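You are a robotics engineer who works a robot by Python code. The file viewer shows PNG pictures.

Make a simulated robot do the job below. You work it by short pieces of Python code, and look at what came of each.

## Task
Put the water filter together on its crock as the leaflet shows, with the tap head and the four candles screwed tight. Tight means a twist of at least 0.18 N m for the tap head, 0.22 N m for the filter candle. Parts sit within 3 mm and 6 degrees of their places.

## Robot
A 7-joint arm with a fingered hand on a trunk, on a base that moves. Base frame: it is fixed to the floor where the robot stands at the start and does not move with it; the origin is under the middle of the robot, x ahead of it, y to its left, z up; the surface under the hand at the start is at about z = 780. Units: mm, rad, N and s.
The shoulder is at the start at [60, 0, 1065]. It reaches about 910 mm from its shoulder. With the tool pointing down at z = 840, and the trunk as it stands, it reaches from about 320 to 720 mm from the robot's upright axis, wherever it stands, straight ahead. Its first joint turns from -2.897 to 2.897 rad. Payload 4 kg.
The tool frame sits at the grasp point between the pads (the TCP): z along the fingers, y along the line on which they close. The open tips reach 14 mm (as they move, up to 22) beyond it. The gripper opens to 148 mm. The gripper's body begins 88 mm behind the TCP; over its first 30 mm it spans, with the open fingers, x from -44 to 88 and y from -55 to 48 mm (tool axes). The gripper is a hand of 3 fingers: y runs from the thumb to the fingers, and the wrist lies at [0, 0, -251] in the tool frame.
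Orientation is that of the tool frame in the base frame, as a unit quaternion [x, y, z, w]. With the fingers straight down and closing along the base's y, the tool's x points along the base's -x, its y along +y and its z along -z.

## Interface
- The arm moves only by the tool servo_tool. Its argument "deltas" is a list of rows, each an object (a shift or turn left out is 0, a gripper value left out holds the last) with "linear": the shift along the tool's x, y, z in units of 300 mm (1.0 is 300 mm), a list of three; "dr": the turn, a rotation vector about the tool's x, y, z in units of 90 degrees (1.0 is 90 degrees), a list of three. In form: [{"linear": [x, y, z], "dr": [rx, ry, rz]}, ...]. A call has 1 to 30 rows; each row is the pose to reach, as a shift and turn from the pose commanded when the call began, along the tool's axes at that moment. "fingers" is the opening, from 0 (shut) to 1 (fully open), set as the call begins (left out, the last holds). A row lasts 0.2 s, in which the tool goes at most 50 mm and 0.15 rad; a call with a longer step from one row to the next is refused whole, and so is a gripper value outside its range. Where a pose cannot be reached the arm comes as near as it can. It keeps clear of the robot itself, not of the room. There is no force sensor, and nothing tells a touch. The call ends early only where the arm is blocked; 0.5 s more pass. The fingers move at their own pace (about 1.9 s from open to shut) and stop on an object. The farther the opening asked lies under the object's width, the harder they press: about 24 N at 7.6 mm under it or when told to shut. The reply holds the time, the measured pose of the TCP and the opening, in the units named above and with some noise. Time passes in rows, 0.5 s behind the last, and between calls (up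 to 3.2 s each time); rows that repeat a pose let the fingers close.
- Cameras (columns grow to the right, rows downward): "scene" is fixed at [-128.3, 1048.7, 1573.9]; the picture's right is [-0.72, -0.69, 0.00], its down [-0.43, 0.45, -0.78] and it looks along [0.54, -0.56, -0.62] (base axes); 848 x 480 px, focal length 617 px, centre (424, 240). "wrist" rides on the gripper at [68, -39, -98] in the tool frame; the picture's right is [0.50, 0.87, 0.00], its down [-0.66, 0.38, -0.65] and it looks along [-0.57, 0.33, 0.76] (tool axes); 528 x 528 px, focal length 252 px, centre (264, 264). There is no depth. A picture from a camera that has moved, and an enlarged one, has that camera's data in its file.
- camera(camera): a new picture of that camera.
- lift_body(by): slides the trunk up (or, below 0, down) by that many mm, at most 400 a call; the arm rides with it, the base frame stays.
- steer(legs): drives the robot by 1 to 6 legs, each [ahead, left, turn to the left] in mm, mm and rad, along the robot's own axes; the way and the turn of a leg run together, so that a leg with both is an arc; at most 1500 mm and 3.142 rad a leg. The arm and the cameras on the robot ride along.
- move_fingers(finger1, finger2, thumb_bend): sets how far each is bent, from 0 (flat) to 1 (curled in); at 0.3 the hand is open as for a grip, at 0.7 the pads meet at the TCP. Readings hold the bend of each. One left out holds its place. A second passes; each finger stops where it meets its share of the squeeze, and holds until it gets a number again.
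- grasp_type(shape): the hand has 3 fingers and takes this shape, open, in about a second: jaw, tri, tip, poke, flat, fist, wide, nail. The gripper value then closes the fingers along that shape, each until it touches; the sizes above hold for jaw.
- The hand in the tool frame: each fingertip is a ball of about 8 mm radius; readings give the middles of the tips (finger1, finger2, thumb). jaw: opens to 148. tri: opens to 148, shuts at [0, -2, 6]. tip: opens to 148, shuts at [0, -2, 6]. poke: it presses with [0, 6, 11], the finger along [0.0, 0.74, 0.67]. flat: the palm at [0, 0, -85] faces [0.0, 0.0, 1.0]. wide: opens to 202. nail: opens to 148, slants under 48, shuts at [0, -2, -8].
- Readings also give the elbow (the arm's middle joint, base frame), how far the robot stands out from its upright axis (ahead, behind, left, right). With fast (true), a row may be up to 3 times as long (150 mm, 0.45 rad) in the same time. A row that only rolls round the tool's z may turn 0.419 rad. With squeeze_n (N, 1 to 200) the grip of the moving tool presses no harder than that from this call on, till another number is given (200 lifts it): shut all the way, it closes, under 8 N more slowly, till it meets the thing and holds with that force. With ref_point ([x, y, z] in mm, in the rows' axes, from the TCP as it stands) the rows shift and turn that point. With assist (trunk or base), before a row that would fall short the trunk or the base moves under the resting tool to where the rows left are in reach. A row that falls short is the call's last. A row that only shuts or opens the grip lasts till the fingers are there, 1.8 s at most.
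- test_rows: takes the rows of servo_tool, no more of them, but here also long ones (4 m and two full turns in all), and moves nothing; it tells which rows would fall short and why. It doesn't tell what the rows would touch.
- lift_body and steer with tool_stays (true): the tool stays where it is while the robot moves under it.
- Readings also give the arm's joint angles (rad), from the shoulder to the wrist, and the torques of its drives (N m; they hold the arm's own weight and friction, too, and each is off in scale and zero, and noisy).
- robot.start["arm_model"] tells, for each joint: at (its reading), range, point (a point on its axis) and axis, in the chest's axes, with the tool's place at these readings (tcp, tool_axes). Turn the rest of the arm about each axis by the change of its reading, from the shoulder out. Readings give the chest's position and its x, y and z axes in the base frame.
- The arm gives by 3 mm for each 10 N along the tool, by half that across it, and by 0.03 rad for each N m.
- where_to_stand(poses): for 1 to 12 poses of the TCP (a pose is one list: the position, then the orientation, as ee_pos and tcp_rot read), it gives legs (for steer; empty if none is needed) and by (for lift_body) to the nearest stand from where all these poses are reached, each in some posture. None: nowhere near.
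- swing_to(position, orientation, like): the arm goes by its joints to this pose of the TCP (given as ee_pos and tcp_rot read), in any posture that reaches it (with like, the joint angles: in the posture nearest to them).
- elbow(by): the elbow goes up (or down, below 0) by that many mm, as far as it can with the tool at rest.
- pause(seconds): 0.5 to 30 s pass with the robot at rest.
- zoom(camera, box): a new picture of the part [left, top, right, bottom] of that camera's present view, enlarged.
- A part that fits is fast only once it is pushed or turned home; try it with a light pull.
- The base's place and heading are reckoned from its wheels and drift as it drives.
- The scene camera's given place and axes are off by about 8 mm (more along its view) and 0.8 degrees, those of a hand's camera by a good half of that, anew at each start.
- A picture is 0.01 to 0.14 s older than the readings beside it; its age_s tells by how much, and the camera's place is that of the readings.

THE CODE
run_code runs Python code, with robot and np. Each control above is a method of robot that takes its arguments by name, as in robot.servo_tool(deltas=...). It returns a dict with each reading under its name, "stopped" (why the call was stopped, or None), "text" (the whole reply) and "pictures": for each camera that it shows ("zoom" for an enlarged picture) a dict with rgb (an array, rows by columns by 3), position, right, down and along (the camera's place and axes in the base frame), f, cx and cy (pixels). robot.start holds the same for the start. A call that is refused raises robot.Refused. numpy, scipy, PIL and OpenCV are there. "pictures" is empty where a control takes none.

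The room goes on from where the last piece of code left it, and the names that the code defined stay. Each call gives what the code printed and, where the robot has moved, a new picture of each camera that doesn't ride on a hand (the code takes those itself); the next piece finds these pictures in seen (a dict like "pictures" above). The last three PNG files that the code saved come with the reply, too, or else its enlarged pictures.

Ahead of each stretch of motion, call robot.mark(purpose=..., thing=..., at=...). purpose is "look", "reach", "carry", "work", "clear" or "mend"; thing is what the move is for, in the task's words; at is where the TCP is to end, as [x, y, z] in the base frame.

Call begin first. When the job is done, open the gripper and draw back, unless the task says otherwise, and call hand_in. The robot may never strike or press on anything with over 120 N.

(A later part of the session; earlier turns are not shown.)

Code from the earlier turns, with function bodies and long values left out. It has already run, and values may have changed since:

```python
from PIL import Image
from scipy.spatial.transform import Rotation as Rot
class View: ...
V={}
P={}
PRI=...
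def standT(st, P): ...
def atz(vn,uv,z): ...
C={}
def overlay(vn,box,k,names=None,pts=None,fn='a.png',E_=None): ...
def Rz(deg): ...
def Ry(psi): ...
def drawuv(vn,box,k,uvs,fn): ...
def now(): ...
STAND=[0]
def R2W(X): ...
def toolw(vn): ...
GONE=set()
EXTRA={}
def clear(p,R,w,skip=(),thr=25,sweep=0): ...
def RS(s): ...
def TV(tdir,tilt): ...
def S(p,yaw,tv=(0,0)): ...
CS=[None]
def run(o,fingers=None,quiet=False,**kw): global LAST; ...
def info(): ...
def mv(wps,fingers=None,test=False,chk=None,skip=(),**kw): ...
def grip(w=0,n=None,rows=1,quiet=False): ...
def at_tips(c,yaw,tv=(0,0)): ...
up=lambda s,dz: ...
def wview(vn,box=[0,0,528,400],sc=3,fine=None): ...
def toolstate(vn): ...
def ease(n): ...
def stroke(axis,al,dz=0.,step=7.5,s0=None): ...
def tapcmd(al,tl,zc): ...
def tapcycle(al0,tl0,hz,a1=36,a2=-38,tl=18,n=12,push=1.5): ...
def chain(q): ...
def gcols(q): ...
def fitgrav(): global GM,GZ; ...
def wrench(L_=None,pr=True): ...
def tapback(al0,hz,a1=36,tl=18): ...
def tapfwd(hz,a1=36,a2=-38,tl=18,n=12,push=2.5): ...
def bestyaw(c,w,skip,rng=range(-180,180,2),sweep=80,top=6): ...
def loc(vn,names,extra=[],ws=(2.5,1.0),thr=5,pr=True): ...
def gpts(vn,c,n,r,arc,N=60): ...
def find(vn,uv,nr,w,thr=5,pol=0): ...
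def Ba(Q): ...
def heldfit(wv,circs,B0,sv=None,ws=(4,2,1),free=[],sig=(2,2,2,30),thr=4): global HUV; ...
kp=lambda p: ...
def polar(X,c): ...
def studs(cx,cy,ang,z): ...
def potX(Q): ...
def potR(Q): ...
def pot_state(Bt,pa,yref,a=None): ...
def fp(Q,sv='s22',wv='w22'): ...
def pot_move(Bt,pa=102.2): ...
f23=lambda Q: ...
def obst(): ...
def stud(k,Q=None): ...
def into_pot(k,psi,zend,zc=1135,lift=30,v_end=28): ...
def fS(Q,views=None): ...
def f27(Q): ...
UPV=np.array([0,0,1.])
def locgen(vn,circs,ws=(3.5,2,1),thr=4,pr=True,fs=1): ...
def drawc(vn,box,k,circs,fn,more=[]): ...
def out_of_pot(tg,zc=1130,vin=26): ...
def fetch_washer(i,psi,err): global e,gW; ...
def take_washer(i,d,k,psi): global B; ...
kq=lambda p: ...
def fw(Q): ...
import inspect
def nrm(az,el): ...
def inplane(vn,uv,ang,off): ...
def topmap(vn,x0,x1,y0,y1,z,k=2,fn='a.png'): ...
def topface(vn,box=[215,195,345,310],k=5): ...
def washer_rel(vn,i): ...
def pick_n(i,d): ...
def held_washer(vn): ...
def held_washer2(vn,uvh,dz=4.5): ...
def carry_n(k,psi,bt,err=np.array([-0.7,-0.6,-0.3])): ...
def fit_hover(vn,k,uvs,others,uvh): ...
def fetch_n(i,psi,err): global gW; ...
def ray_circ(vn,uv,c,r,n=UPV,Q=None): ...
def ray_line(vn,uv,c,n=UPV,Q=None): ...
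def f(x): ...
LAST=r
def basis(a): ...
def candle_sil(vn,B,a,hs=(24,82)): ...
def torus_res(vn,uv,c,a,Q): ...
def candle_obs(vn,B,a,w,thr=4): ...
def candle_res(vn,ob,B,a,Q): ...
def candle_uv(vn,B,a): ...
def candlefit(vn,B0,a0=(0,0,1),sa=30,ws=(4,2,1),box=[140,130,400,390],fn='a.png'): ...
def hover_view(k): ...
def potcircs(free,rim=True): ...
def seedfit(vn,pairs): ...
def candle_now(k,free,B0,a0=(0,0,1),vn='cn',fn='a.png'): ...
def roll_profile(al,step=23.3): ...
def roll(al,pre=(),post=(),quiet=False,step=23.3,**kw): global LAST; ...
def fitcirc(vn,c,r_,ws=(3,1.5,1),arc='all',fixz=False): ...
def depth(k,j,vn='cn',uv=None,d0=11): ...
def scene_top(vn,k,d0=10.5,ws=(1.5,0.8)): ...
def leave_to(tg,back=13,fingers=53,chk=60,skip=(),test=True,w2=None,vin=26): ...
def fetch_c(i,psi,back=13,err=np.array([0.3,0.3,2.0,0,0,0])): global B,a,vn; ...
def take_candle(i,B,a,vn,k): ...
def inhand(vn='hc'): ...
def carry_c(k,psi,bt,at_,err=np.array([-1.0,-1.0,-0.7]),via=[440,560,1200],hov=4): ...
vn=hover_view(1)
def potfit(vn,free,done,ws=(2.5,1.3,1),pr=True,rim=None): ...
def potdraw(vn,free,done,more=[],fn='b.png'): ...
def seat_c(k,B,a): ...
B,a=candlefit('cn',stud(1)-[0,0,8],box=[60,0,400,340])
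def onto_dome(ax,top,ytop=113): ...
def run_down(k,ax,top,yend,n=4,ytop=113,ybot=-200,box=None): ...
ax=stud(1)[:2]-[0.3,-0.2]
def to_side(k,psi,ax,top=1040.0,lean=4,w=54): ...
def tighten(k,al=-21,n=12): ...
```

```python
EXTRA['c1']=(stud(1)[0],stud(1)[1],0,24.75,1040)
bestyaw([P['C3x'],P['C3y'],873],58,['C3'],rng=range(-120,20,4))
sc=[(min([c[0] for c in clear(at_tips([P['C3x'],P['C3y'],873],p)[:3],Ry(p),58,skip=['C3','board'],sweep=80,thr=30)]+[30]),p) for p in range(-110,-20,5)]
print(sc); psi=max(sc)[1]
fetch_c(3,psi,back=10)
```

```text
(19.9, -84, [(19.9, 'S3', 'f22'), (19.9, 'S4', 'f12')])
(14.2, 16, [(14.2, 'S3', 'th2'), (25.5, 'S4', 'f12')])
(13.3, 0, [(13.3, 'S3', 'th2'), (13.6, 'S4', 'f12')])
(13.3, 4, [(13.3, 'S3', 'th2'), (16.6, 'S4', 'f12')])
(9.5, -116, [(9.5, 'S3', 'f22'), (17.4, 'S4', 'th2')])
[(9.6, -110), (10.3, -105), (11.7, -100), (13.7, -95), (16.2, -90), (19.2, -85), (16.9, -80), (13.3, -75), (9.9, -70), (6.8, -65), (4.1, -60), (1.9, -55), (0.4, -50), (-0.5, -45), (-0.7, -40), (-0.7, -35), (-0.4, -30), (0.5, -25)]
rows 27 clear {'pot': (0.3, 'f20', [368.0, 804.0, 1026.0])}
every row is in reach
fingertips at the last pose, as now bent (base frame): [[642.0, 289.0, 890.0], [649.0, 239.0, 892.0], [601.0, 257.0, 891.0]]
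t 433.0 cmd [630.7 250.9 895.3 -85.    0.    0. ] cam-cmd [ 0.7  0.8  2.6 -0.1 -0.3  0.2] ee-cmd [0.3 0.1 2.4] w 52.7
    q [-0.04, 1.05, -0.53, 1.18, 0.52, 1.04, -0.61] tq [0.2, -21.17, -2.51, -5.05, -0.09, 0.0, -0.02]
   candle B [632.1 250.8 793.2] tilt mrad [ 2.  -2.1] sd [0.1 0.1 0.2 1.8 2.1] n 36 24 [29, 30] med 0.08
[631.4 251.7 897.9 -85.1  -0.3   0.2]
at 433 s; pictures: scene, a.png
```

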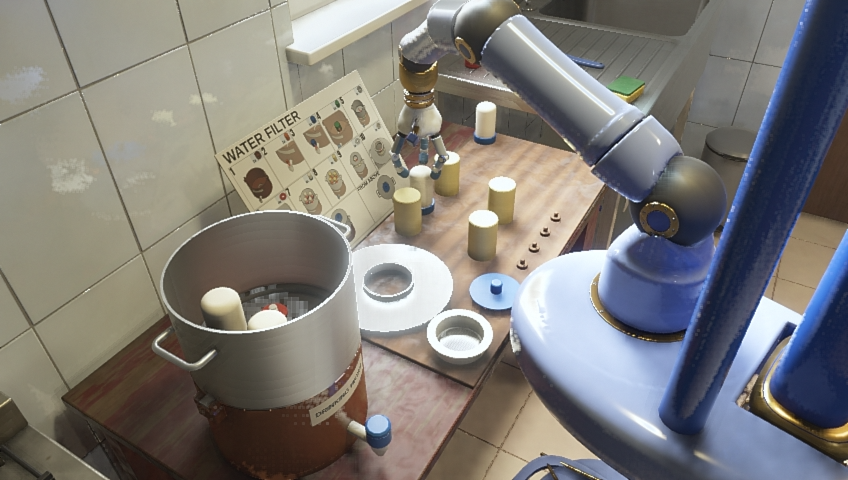

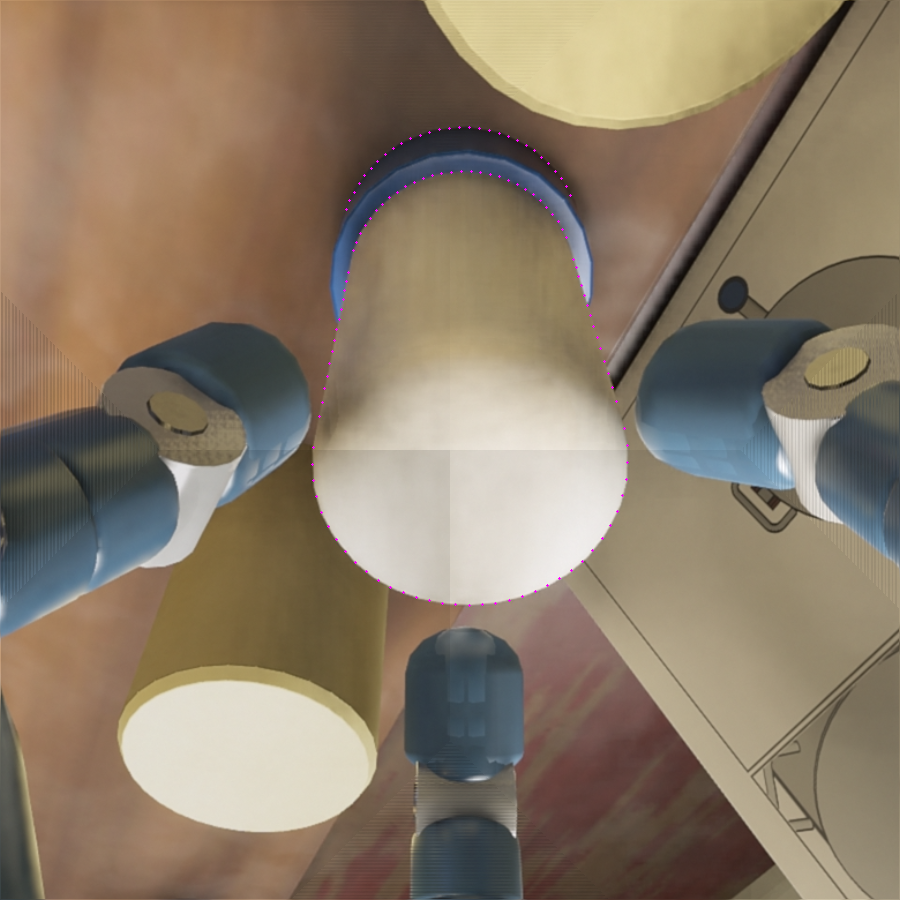

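```python
def carry_c(k,psi,bt,at_,err=np.array([-0.5,-0.8,-0.7]),via=[440,560,1200],hov=4,start=None):
    st_=stud(k); R0=Ry(psi); aw=R0@at_; tv=np.degrees(np.array([aw[1],-aw[0]]))
    e_=S([0,0,0],psi,tv); e_[:3]=st_+[0,0,hov]-RS(e_)@bt-err; s0_=CS[0]; q=np.array([P['Qx'],P['Qy']]); m=q+(e_[:2]-q)*0.9
    wps=[(up(s0_,15),10),(up(s0_,108),32),S(np.r_[s0_[:2]*0.7+0.3*np.array(via[:2]),1120],s0_[3]+(psi-s0_[3])*0.25)] if start is None else start
    wps=wps+[S(via,s0_[3]+(psi-s0_[3])*0.65),S(np.r_[m,1197],psi-(psi-s0_[3])*0.08,tv),(S(np.r_[e_[:2],1130],psi,tv),34),(up(e_,18),26),(e_,9)]
    o=mv(wps,test=True,chk=47,rad=[6,30,60,70,26,20,8][-(len(wps)-1):],skip=['floor','board'])
    b=np.array([s[:3]+RS(s)@bt for s in o]); rr=np.hypot(b[:,0]-q[0],b[:,1]-q[1]); near=(rr>114.5-32)&(rr<117.6+75); m1=(b[near,2]-1081.5).min()
    m2=min([np.hypot(b[b[:,2]<v[4]+5,0]-v[0],b[b[:,2]<v[4]+5,1]-v[1]).min()-28.4-v[3] for n,v in obst().items() if n[0] in 'cCS' and (b[:,2]<v[4]+5).any()])
    print('base over rim',m1,'base to others',m2); assert m1>12 and m2>8
    return o
take_candle(3,B,a,vn,3)
bt,at_=inhand()
o=carry_c(3,8,bt,at_,via=[490,560,1200]); run(o); W0=wrench(); vn=hover_view(3)
```

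```text
44.9 [[27.5, 15.7, 6.1], [-25.6, 14.8, 5.3], [-0.4, -29.5, 5.8]]
   candle B [631.5 250.9 793.7] tilt mrad [ 3.4 -4.6] sd [0.1 0.1 0.2 2.2 2.5] n 36 20 [30, 30] med 0.11
[ 1.5  0.5 84.9] [-0.0101, -0.0002, -0.9999]
rows 27 clear {'pot': (1.1, 'th0', [465.0, 742.0, 1043.0])}
every row is in reach
fingertips at the last pose, as now bent (base frame): [[433.0, 763.0, 1036.0], [486.0, 769.0, 1037.0], [467.0, 721.0, 1037.0]]
base over rim 31.78632839498505 base to others 22.91673275880253
t 441.6 cmd [ 465.5  742.3 1042.7    8.     0.1   -0.6] cam-cmd [-2.2  1.7  2.6  0.1 -0.4  0.1] ee-cmd [-1.4  1.   1. ] w 44.7
    q [-0.84, 0.64, -0.18, 1.37, 0.11, 1.15, -1.06] tq [0.24, -19.24, -0.97, -6.66, -0.11, 0.01, 0.05]
   load by hand: F [-0.7 -0.7  3. ] M [0.16, -0.21, -0.05] res [-0.16, -1.85, -0.59, -0.72, -0.01, -0.02, 0.05]
at 442 s; pictures: scene, a.png, b.png
```

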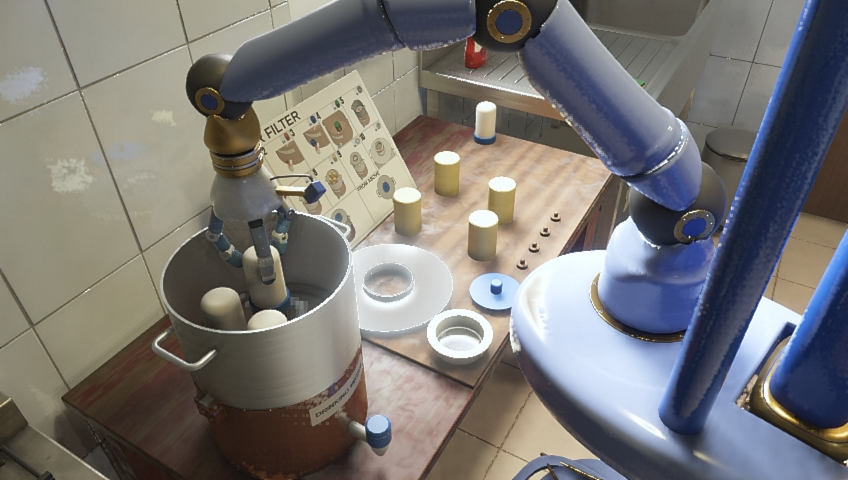

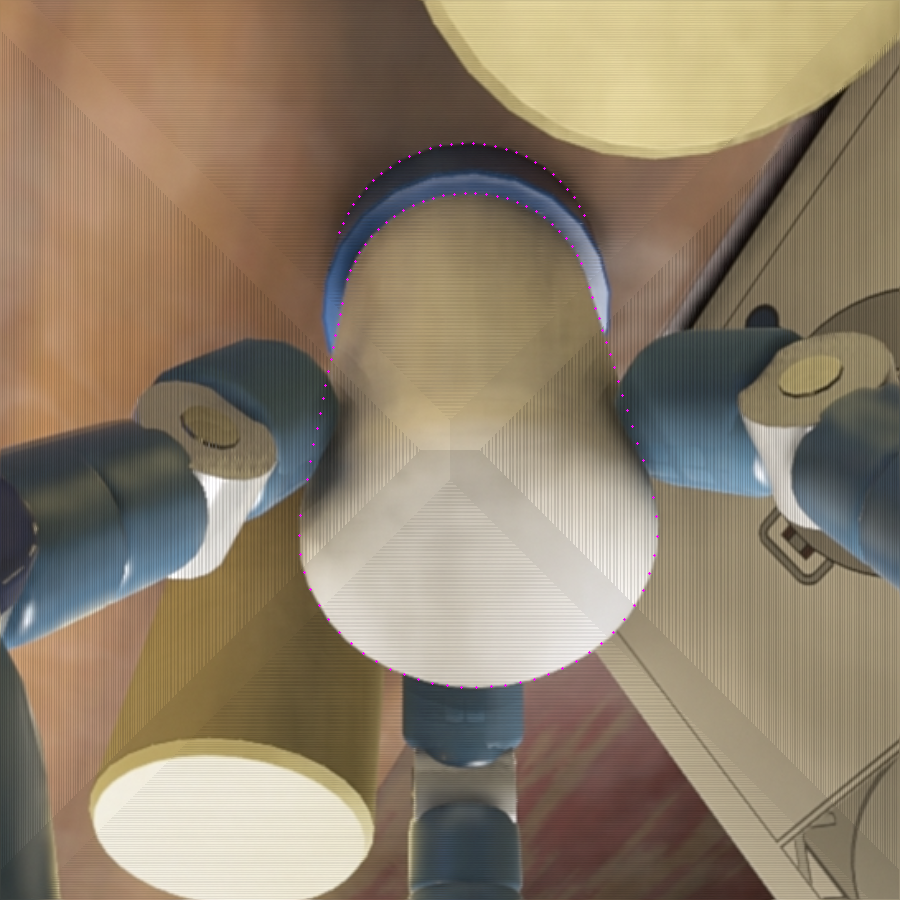

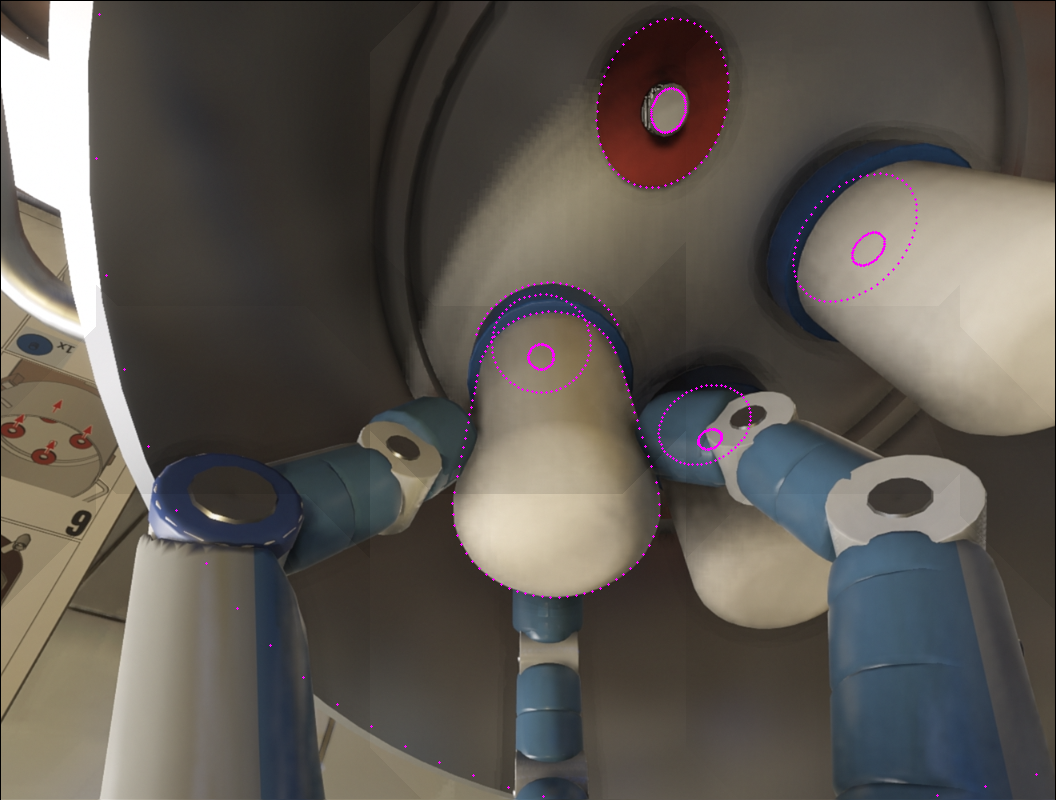

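```python
e=potfit(vn,[2],[0,1],ws=(3,1.5,1))
pt,Rt=toolw(vn); B,a=candlefit(vn,pt+Rt@bt,Rt@at_,fn=None); print('stud-B',stud(3)-B,'in hand',Rt.T@(B-pt))
potdraw(vn,[2],[0,1],candle_uv(vn,B,a))
```

```text
cp3_x=0.3±0.3, cp3_y=-0.1±0.4, cp3_z=-1.3±0.3, cp3_rx=0.4±1.9, cp3_ry=0.7±1.6, cp3_rz=2.3±1.0
    [(2, 60, np.float64(0.06))] [(0, 69, np.float64(0.15)), (1, 91, np.float64(0.12))]
   tool-cmd [-2.   1.7  1.3  0.3 -0.4  0.1]
   candle B [462.7 744.3 959.2] tilt mrad [-1.8 -0.4] sd [0.1 0.1 0.2 1.9 1.9] n 37 22 [30, 30] med 0.1
stud-B [ 1.7 -2.5 -6.1] in hand [ 1.4  1.  84.8]
at 442 s; pictures: b.png
```

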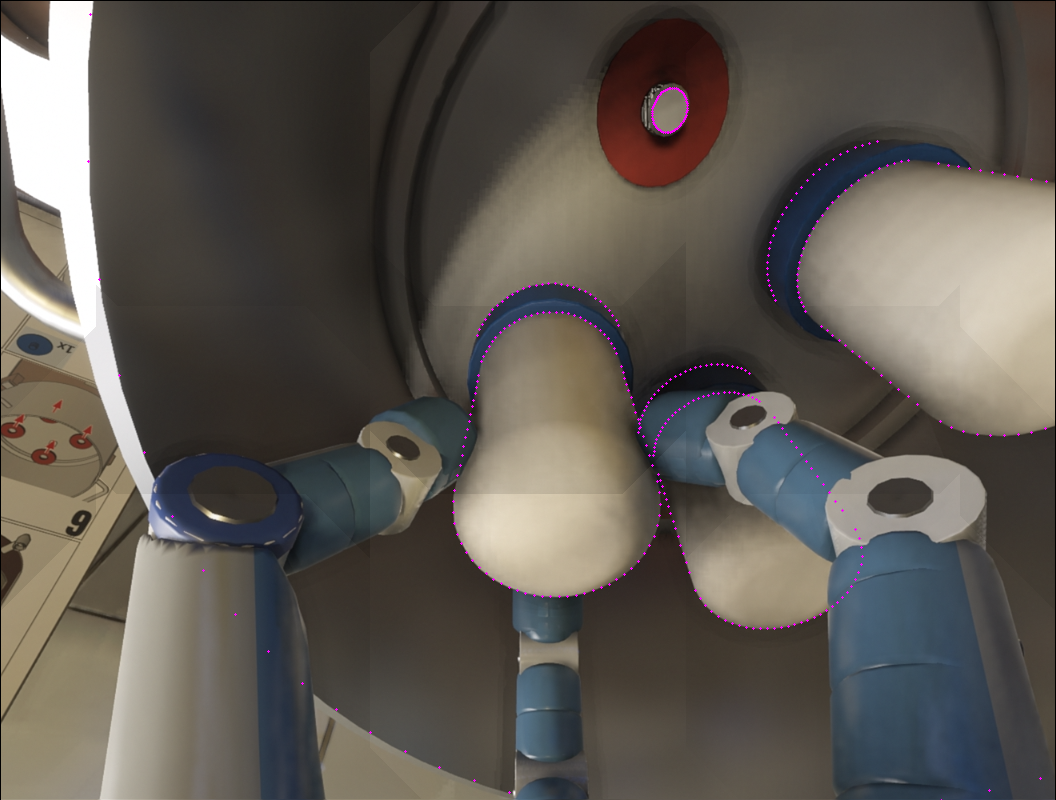

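```python
def seat_c(k,B,a):
    d=stud(k)-B; c=CS[0]+[d[0],d[1],d[2],0,0,0]; t=-a[:2]*86
    f=lambda z,y,s:c+[t[0]*s,t[1]*s,z,y,0,0]
    o=np.array([f(min(-d[2]-1,4),0,0),f(2,0,0),f(0.3,0,0),f(-1.8,0,0),f(-4.3,-1,0.4),f(-6.5,-4,0.8),f(-8.2,-9,1),f(-9,-15,1),f(-9.3,-20,1),f(-9.3,-22,1)])
    run(o); return wrench()
w=seat_c(3,B,a)
wview('cn',[130,0,528,340],2.6); e=potfit('cn',[2],[0,1],ws=(3.5,2,1)); B,a=candlefit('cn',stud(3)-[0,0,8],box=[130,0,528,340]); print(B-stud(3))
```

```text
t 443.9 cmd [ 467.3  739.8 1027.3  -14.     0.1   -0.6] cam-cmd [-2.3  0.8  3.8  0.2 -0.4  0.2] ee-cmd [-0.2 -0.1  1.8] w 43.8
    q [-0.88, 0.66, -0.25, 1.39, 0.16, 1.12, -0.72] tq [1.46, -14.11, -1.93, -4.49, -0.56, -0.14, 0.07]
   load by hand: F [ 2.8 -0.6 -5.6] M [-0.22, 0.23, -0.07] res [1.06, 3.39, -1.22, 1.35, -0.46, -0.17, 0.07]
cn_x=0.5±0.3, cn_y=-0.1±0.3, cn_z=-1.4±0.2, cn_rx=-0.9±1.9, cn_ry=-1.1±1.5, cn_rz=3.8±0.9
    [(2, 60, np.float64(0.05))] [(0, 85, np.float64(0.13)), (1, 60, np.float64(0.12))]
   tool-cmd [-1.7  0.9  2.4  0.4 -0.4  0.1]
   candle B [464.3 741.8 945.3] tilt mrad [1.5 2.8] sd [0.1 0.1 0.2 2.7 1.6] n 36 17 [28, 30] med 0.1
[-0.  -0.1 -7.8]
at 444 s; pictures: scene, a.png
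```

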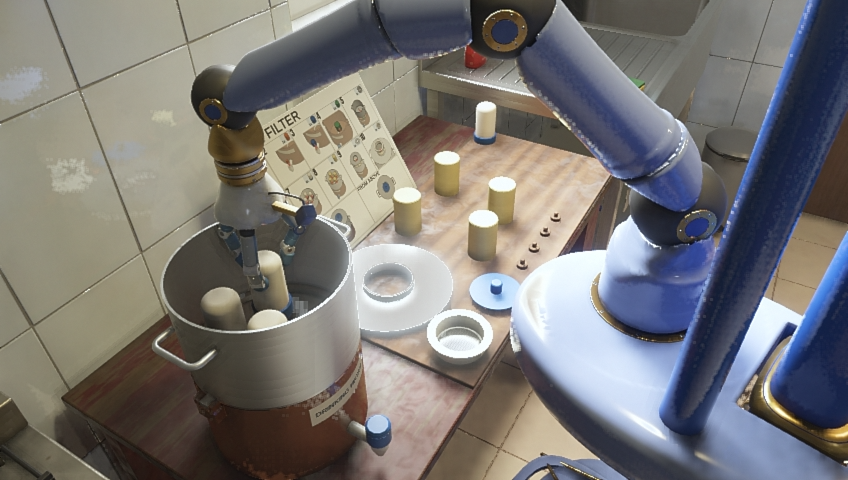

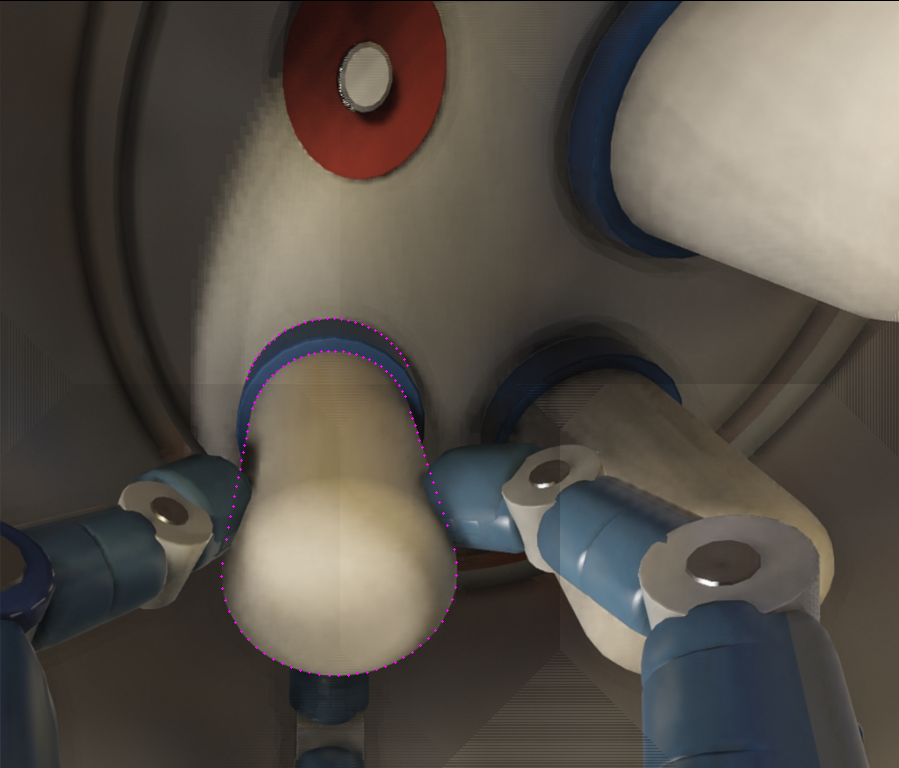

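```python
robot.mark(purpose='work',thing='filter candle',at=np.r_[stud(3)[:2],1050].round().tolist())
ax=stud(3)[:2]-[-0.8,0.2]
run_down(3,ax,1045.2,-114,ybot=-204,box=[228,228,308,298])
Image.fromarray(np.concatenate([V[f'sx{i}'].render([235,235,295,295],5) for i in range(4)],1)).save('b.png')
```

```text
sx depth [9.19, -0.15] 8 0.51
0 F [ -1.7   2.6 -12.3] tq7 0.02 z 1054.7 q7 2.276
sx depth [10.68, -0.08] 11 0.76
1 F [ 2.4  4.6 -9.1] tq7 0.12 z 1054.2 q7 2.269
sx depth [11.94, -0.16] 13 0.45
2 F [ -2.7   2.9 -10.2] tq7 0.05 z 1052.7 q7 2.264
sx depth [12.68, -0.19] 16 0.49
3 F [ -1.8   2.6 -13.9] tq7 0.16 z 1051.1 q7 0.838
at 475 s; pictures: scene, b.png
```

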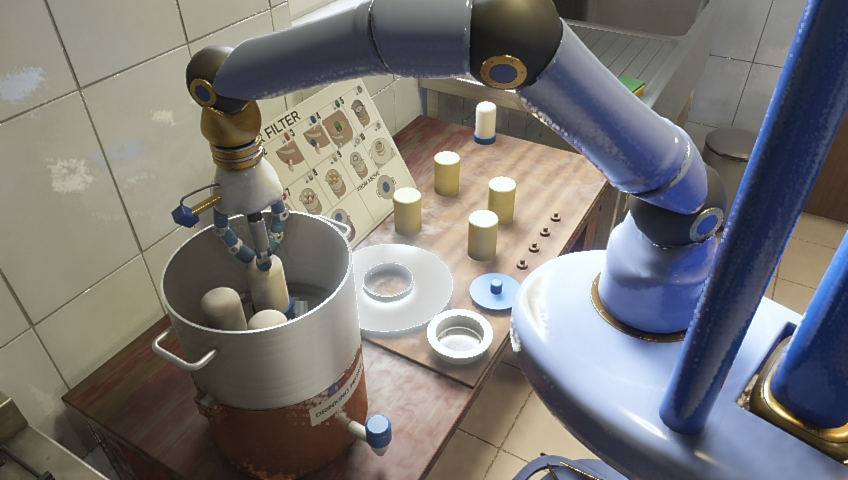

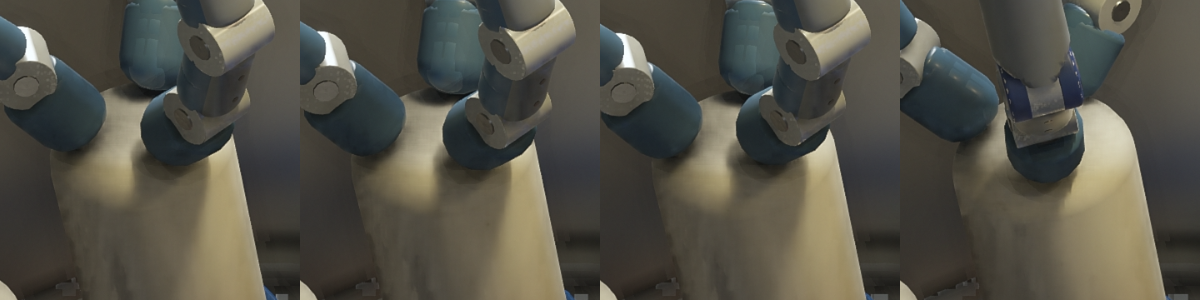

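```python
to_side(3,-114,ax); wrench()
w=tighten(3)
```

```text
t 477.0 cmd [ 464.8  741.9 1025.8 -114.    -2.2   -3.4] cam-cmd [-0.7  1.5  2.1  0.1 -0.4  0.4] ee-cmd [-0.4  0.6 -0.4] w 55.5
    q [-1.19, 0.75, -0.71, 1.41, 0.44, 1.14, 0.86] tq [0.74, -16.71, -2.74, -5.86, -0.03, 0.06, -0.03]
   load by hand: F [2.1 1.4 0. ] M [-0.24, 0.63, -0.01] res [0.34, 0.5, 0.18, -0.48, 0.13, 0.06, -0.03]
grip 46.0 tq7 0.01
[(2.1, 'pot', 'f10'), (14.3, 'c0', 'th1')]
t 479.6 cmd [ 464.9  742.  1025.8 -135.    -3.2   -2.4] cam-cmd [-1.1  1.7  0.   0.9 -0.2  0.1] ee-cmd [-2.1 -2.  -0.6] w 45.7
    q [-1.22, 0.78, -0.78, 1.39, 0.49, 1.18, 1.18] tq [1.65, -16.84, -4.87, -4.13, -0.47, 0.09, 0.43]
   load by hand: F [-0.  -2.8 -0.6] M [0.21, -0.18, -0.41] res [1.25, 0.56, -1.6, 1.11, -0.3, 0.07, 0.43]
[[28.1, 13.0, 5.2], [-25.1, 15.9, 4.5], [-0.2, -29.6, 5.1]]
at 480 s; pictures: scene
```

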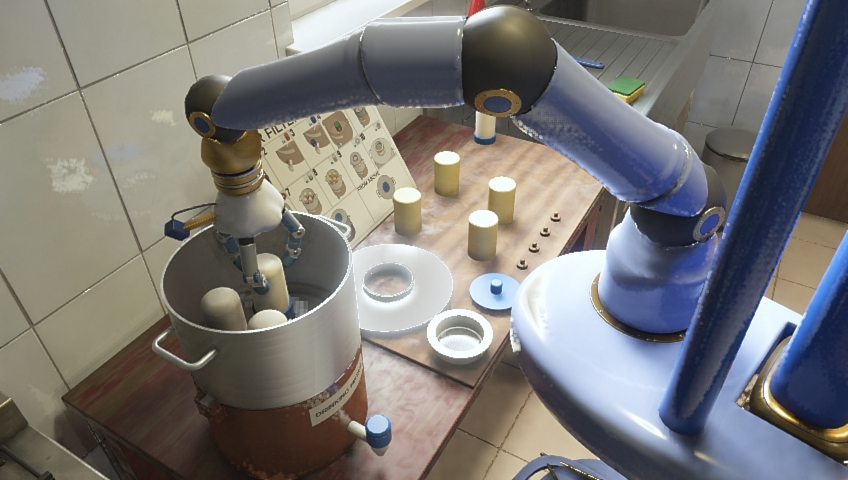

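```python
EXTRA['c3']=(stud(3)[0],stud(3)[1],0,24.75,1040)
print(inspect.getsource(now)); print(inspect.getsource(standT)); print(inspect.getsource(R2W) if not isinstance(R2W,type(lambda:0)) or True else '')
print(LAST['robot x, y, heading'],LAST['stands out'],[P[k] for k in ('b1x','b1y','b1a')])
q=Rot.from_matrix(Ry(-90)).as_quat().tolist()
print(robot.where_to_stand(poses=[[720,-84,879]+q,[720,-84,990]+q])['text'])
V['sr']=View('scene',2,[420,130,848,480]); Image.fromarray(V['sr'].render([420,130,848,480],2.2)).save('a.png')
Image.fromarray(V['s0'].render([420,130,848,480],2.2)).save('b.png')
```

```text
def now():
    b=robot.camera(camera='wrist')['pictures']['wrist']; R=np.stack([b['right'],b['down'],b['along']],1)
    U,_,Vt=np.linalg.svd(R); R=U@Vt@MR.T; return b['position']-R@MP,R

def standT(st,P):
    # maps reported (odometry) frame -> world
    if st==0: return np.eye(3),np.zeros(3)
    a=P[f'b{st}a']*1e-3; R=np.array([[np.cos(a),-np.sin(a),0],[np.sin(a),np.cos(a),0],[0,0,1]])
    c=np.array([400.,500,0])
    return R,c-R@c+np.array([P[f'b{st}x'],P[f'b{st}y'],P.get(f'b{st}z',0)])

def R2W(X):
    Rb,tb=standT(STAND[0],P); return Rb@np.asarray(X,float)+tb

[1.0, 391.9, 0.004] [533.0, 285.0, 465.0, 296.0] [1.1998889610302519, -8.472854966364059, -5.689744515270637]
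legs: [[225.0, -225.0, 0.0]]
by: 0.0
at 480 s; pictures: scene, a.png, b.png
```

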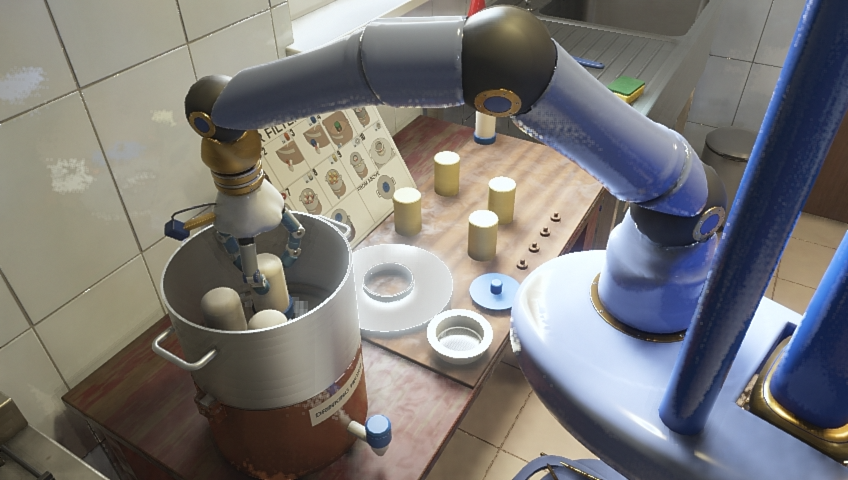

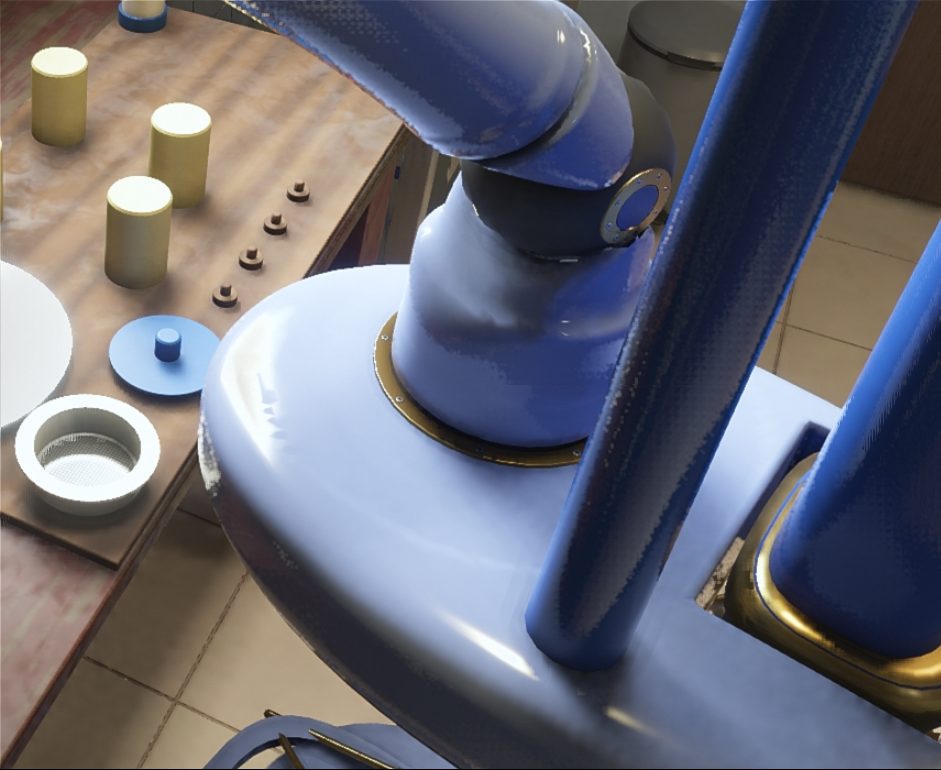

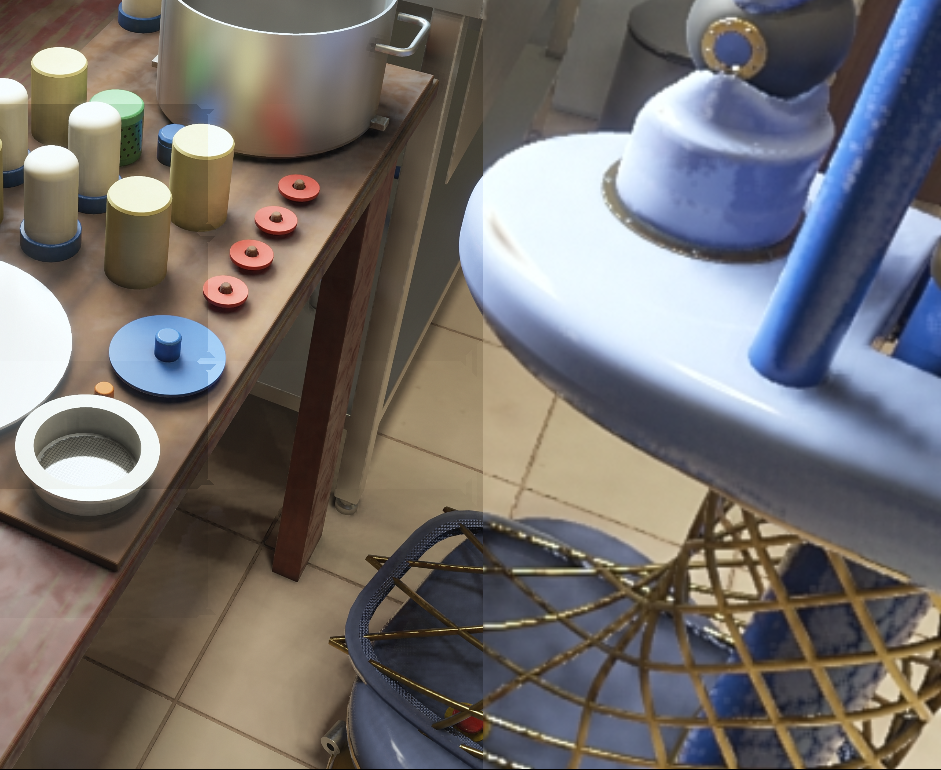

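```python
for nm,uv,z in [('leg a',(298,581),0),('leg b',(273,572),0),('leg c',(320,535),0),('table edge',(120,575),780),('table edge',(0,765),780),('board corner',(436,78),793),('base front',(348,705),150),('sink leg',(345,512),0)]:
    print(nm,atz('s0',np.array(uv)/2.2+[420,130],z))
print(robot.start['stands out'])
```

```text
leg a [ 403.9 -104.2    0. ]
leg b [439.2 -93.4   0. ]
leg c [ 426.8 -196.4    0. ]
table edge [232.  551.3 780. ]
table edge [193.  719.9 780. ]
board corner [ 399.7 -200.1  793. ]
base front [207.1 118.2 150. ]
sink leg [ 423.4 -258.9    0. ]
[547.0, 285.0, 339.0, 261.0]
at 480 s; pictures: none, as the robot has not moved
```

```python
def drive(leg):
    global LAST
    x0,y0,h0=LAST['robot x, y, heading']; r=robot.steer(legs=[leg]); LAST=r; x1,y1,h1=r['robot x, y, heading']; print(r['stopped'],r['robot x, y, heading'],r['time_s'])
    c=CS[0].copy(); p0=R2W([x0,y0,0]); p1=R2W([x1,y1,0]); dh=np.degrees(h1-h0)
    c[:3]=p1+Rz(dh)@(c[:3]-p0); c[3]+=dh; CS[0]=c; info()
robot.mark(purpose='reach',thing='filter candle',at=[720,-84,879])
s0_=CS[0]; inw=np.r_[P['Qx']-s0_[0],P['Qy']-s0_[1],0]; inw/=np.linalg.norm(inw)
wps=[(S(s0_[:3]+[0,0,4],s0_[3]+7,s0_[4:]),4),(S(s0_[:3]+[0,0,30],s0_[3]+10,s0_[4:]),14),S(np.r_[s0_[:2]+inw[:2]*10,1135],-122),S([550,500,1125],-105),S([645,212,985],-90)]
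o=mv(wps,test=True,chk=53,rad=[2,12,30,90],skip=['floor','board','c3']); run(o,fingers=53)
drive([54,-292,0])
V['sd']=View('scene',1); V['sd'].cover([445,30,545,160],4); overlay('sd',[445,30,545,160],6,names=['Cb4','Ct4'],fn='b.png')
```

```text
rows 21 clear {'pot': (0.3, 'f10', [465.0, 742.0, 1026.0]), 'c0': (13.2, 'th1', [465.0, 742.0, 1026.0])}
every row is in reach
fingertips at the last pose, as now bent (base frame): [[659.0, 250.0, 981.0], [662.0, 197.0, 981.0], [617.0, 221.0, 981.0]]
t 484.2 cmd [645. 212. 985. -90.   0.   0.] cam-cmd [-0.3  0.9  3.9 -0.3 -0.3  0.4] ee-cmd [ 0.  -0.6  2.9] w 52.9
    q [0.03, 1.02, -0.6, 0.96, 0.52, 1.3, -0.52] tq [-0.29, -21.83, -2.86, -5.42, -0.06, 0.06, 0.0]
None [57.4, 98.9, 0.009] 486.4
t 486.4 cmd [700.6 -78.1 985.  -89.7   0.    0. ] cam-cmd [ 1.4 -4.2  4.  -0.1 -0.3  0.2] ee-cmd [ 1.9 -6.2  2.8] w 52.9
    q [0.03, 1.01, -0.6, 0.96, 0.52, 1.3, -0.53] tq [0.02, -21.07, -2.33, -5.69, -0.04, 0.14, -0.01]
at 486 s; pictures: scene, b.png
```

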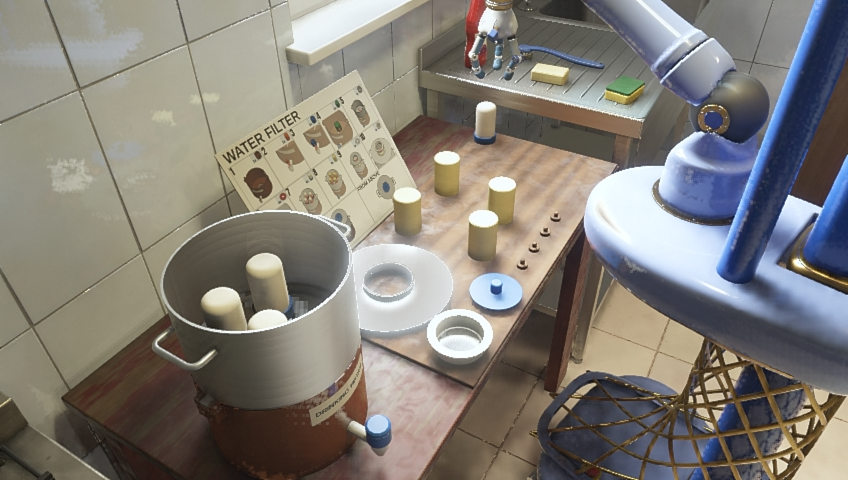

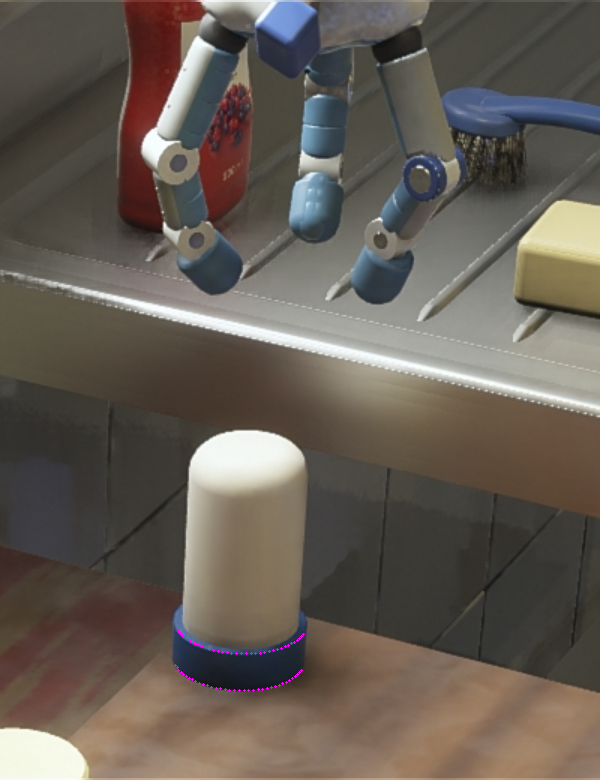

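```python
CS[0]=CS[0]+[1.7,-5.1,0,0,0,0]
vn='c4a'; wview(vn,[160,60,380,280],2.4)
c4=np.array([P['C4x'],P['C4y'],793.3])
drawuv(vn,[160,60,380,280],4,candle_uv(vn,c4,UPV),'b.png')
B,a=candlefit(vn,c4,sa=4,ws=(9,5,2.5,1),box=[160,60,380,280])
```

```text
candle B [724.1 -84.5 794.7] tilt mrad [3.8 0. ] sd [0.1 0.1 0.5 2.5 2.1] n 36 27 [29, 30] med 0.06
at 486 s; pictures: b.png, a.png
```

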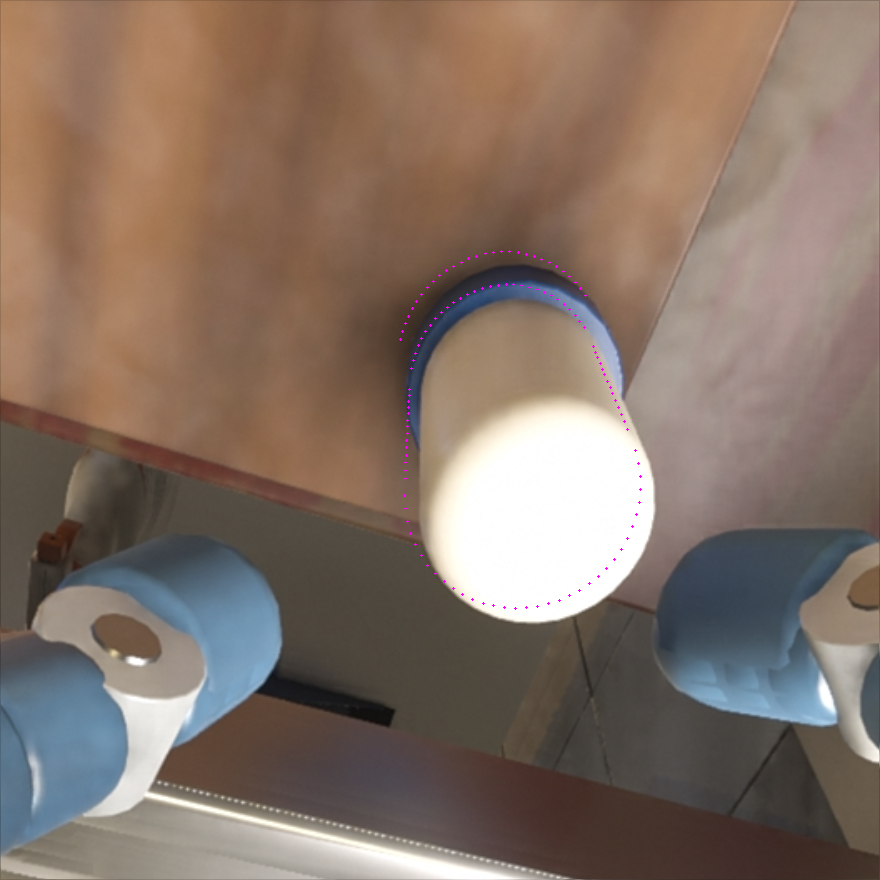

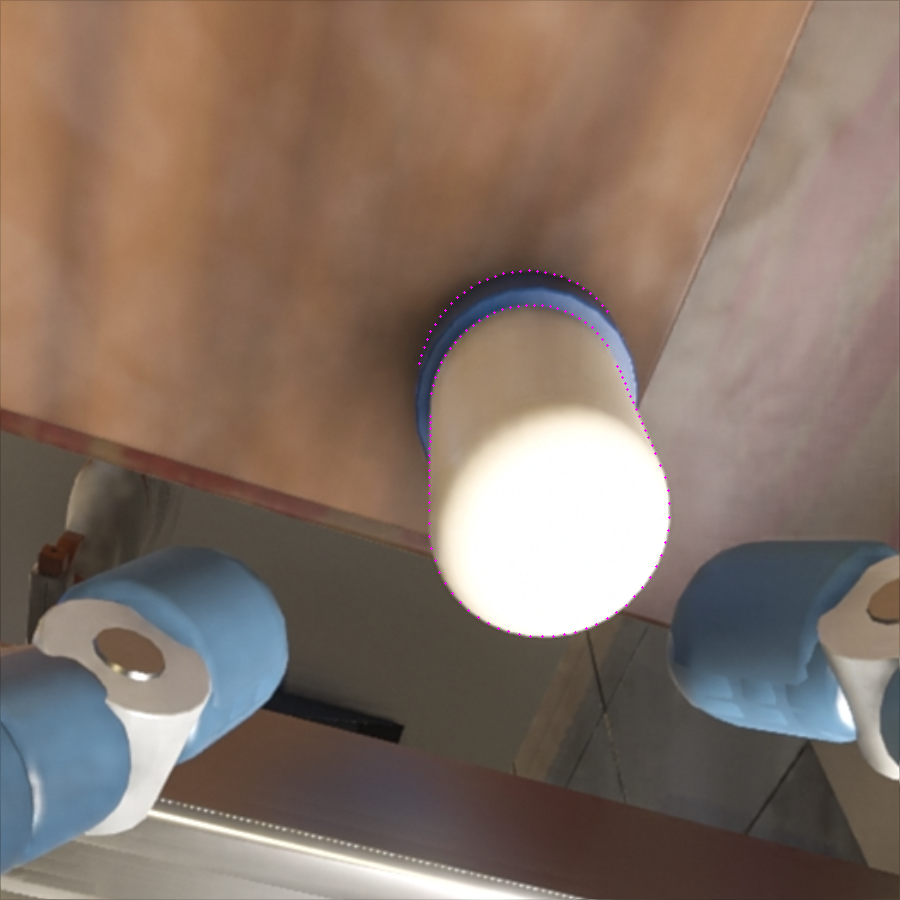

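```python
e=toolstate(vn)-CS[0]; tg=S(B+[0,0,86.5]-e[:3],CS[0][3])
o=mv([(up(tg,45),28),(up(tg,10),16),(tg,8)],test=True,rad=[25,5],skip=['C4']); run(o,fingers=64)
vn='c4'; wview(vn,[140,100,400,360],2.1); B,a=candlefit(vn,B,sa=4,ws=(4,2,1),box=[140,100,400,360]); pt,Rt=toolw(vn); d=B+a*85.5-pt; print(d)
assert np.abs(d).max()<5
if np.abs(d).max()>1.5: mv([CS[0]+np.r_[d,0,0,0]],v=4,quiet=True)
r=grip(0,10); GONE.add('C4')
bt,at_=inhand()
```

```text
rows 8 clear {}
every row is in reach
fingertips at the last pose, as now bent (base frame): [[742.0, -46.0, 874.0], [744.0, -106.0, 874.0], [692.0, -77.0, 874.0]]
t 488.2 cmd [724.5 -85.4 877.2 -89.7   0.    0. ] cam-cmd [-0.4  1.5  3.  -0.1 -0.3  0.2] ee-cmd [ 0.1 -0.   1.2] w 64.2
    q [0.09, 1.24, -0.53, 0.82, 0.54, 1.18, -0.5] tq [0.1, -23.22, -2.16, -4.85, -0.02, 0.02, -0.03]
   candle B [724.3 -84.5 794. ] tilt mrad [ 0.9 -0.1] sd [0.1 0.1 0.1 1.5 1.8] n 36 26 [30, 30] med 0.1
[ 0.3 -0.5 -0.7]
t 489.5 cmd [724.5 -85.4 877.2 -89.7   0.    0. ] cam-cmd [-0.5  1.5  3.1 -0.1 -0.3  0.1] ee-cmd [-0.   0.1  1.3] w 44.8
    q [0.09, 1.24, -0.53, 0.82, 0.54, 1.18, -0.5] tq [0.23, -22.58, -2.03, -5.53, -0.01, 0.19, 0.07]
    tips [ 25.2  15.4   5.8 -27.1  14.5   5.6   0.1 -28.8   6.2]
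   candle B [724.3 -84.4 793.9] tilt mrad [ 2.1 -1.7] sd [0.1 0.1 0.2 1.9 2.6] n 36 18 [30, 30] med 0.1
[-0.2  0.5 86.5] [-0.0066, 0.0001, -1.0]
at 490 s; pictures: scene, a.png
```

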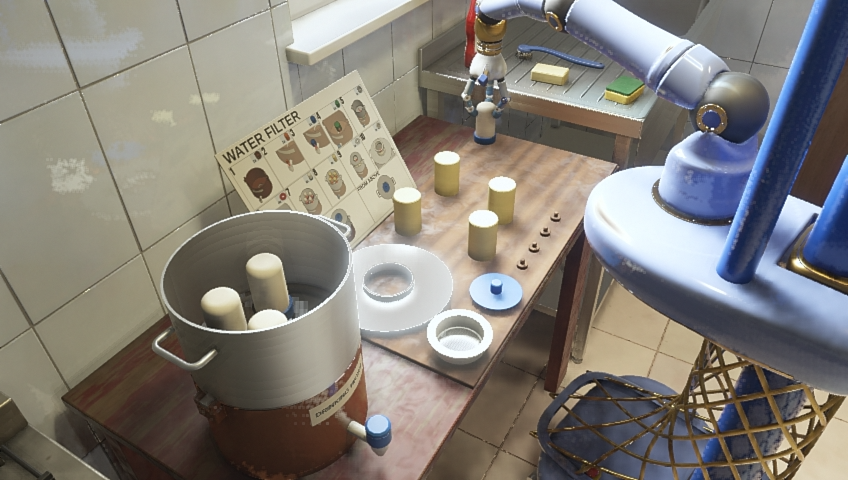

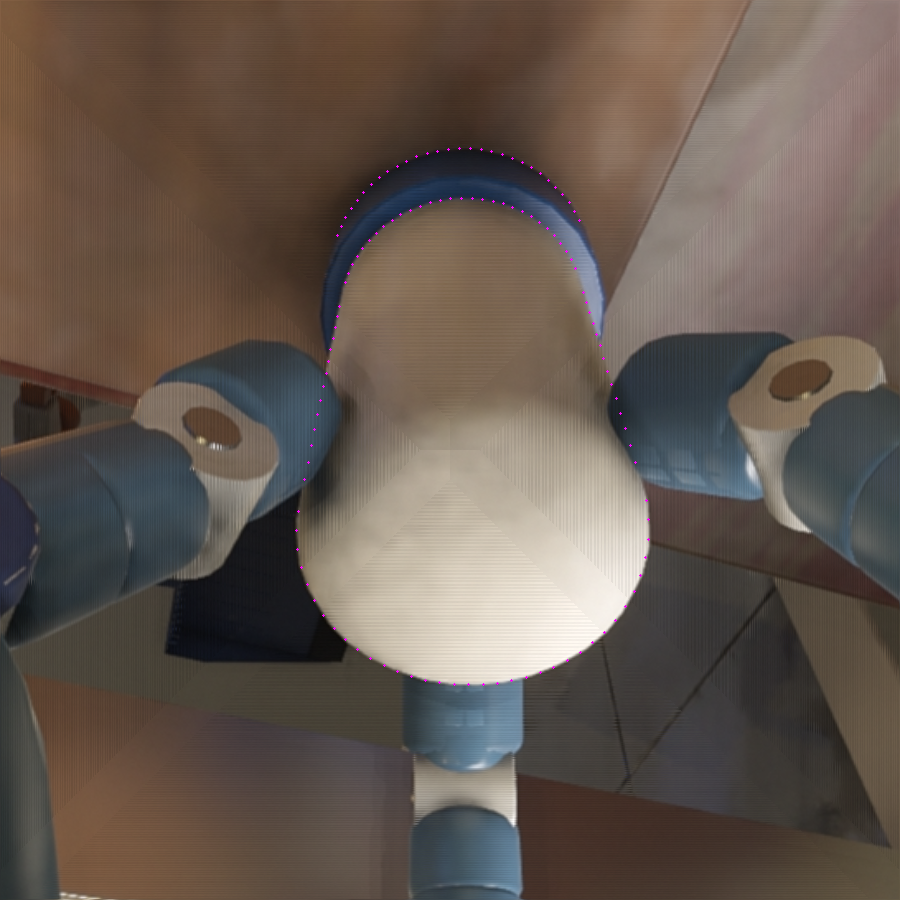

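```python
robot.mark(purpose='carry',thing='filter candle',at=np.r_[stud(2)[:2],1032].round().tolist())
s0_=CS[0]
o=mv([(up(s0_,15),10),(up(s0_,60)+[-8,3,0,0,0,0],30),S([600,90,1120],-87),S([490,235,1200],-85)],test=True,chk=47,rad=[6,25,70]); run(o)
c_before=CS[0].copy(); e_before=toolstate('hc')-c_before
drive([-54,293,0])
P['b2x'],P['b2y'],P['b2a']=P['b1x'],P['b1y'],P['b1a']
for k_,s_ in (('x',8),('y',8),('a',15)): PRI['b2'+k_]=(P['b1'+k_],s_)
STAND[0]=2
vn='l2'; wview(vn,[0,0,528,420],2); print([n for n in C]); overlay(vn,[0,0,528,420],2,names=['St2','St3','St4','L','K','To','Qi','Qo'],fn='a.png')
```

```text
rows 17 clear {}
every row is in reach
fingertips at the last pose, as now bent (base frame): [[503.0, 272.0, 1196.0], [508.0, 219.0, 1196.0], [462.0, 242.0, 1196.0]]
t 493.5 cmd [ 490.  235. 1200.  -85.    0.    0.] cam-cmd [ 1.3  1.8  1.4  0.  -0.3  0.1] ee-cmd [0.6 0.1 2. ] w 45.1
    q [-0.9, 0.14, -0.61, 1.63, 0.08, 1.4, 0.2] tq [0.0, -10.52, -0.26, -7.2, -0.08, 0.09, 0.03]
None [0.1, 396.4, 0.011] 496.5
t 496.5 cmd [ 434.2  533.2 1200.   -84.9    0.     0. ] cam-cmd [ 2.4 -1.3  1.7  0.1 -0.2  0.1] ee-cmd [ 1.1 -3.6  1.1] w 45.1
    q [-0.9, 0.14, -0.61, 1.63, 0.08, 1.4, 0.2] tq [0.33, -9.86, -0.53, -6.94, -0.11, 0.1, 0.05]
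['W1', 'Wh1', 'St1', 'Sb1', 'W2', 'Wh2', 'St2', 'Sb2', 'W3', 'Wh3', 'St3', 'Sb3', 'W4', 'Wh4', 'St4', 'Sb4', 'Cb1', 'Ct1', 'Cb2', 'Ct2', 'Cb3', 'Ct3', 'Cb4', 'Ct4', 'Gt', 'Po', 'Pi', 'L', 'Lco', 'Lci', 'K', 'To', 'Ti', 'Ro', 'Ri', 'Ao', 'Ai', 'hb', 'ht', 'Ht', 'Hb', 'Gb', 'St1old', 'Sb1old', 'As', 'No', 'Nf', 'Pf', 'Ps', 'Poold', 'Piold', 'Qo', 'Qi']
at 496 s; pictures: scene, a.png
```

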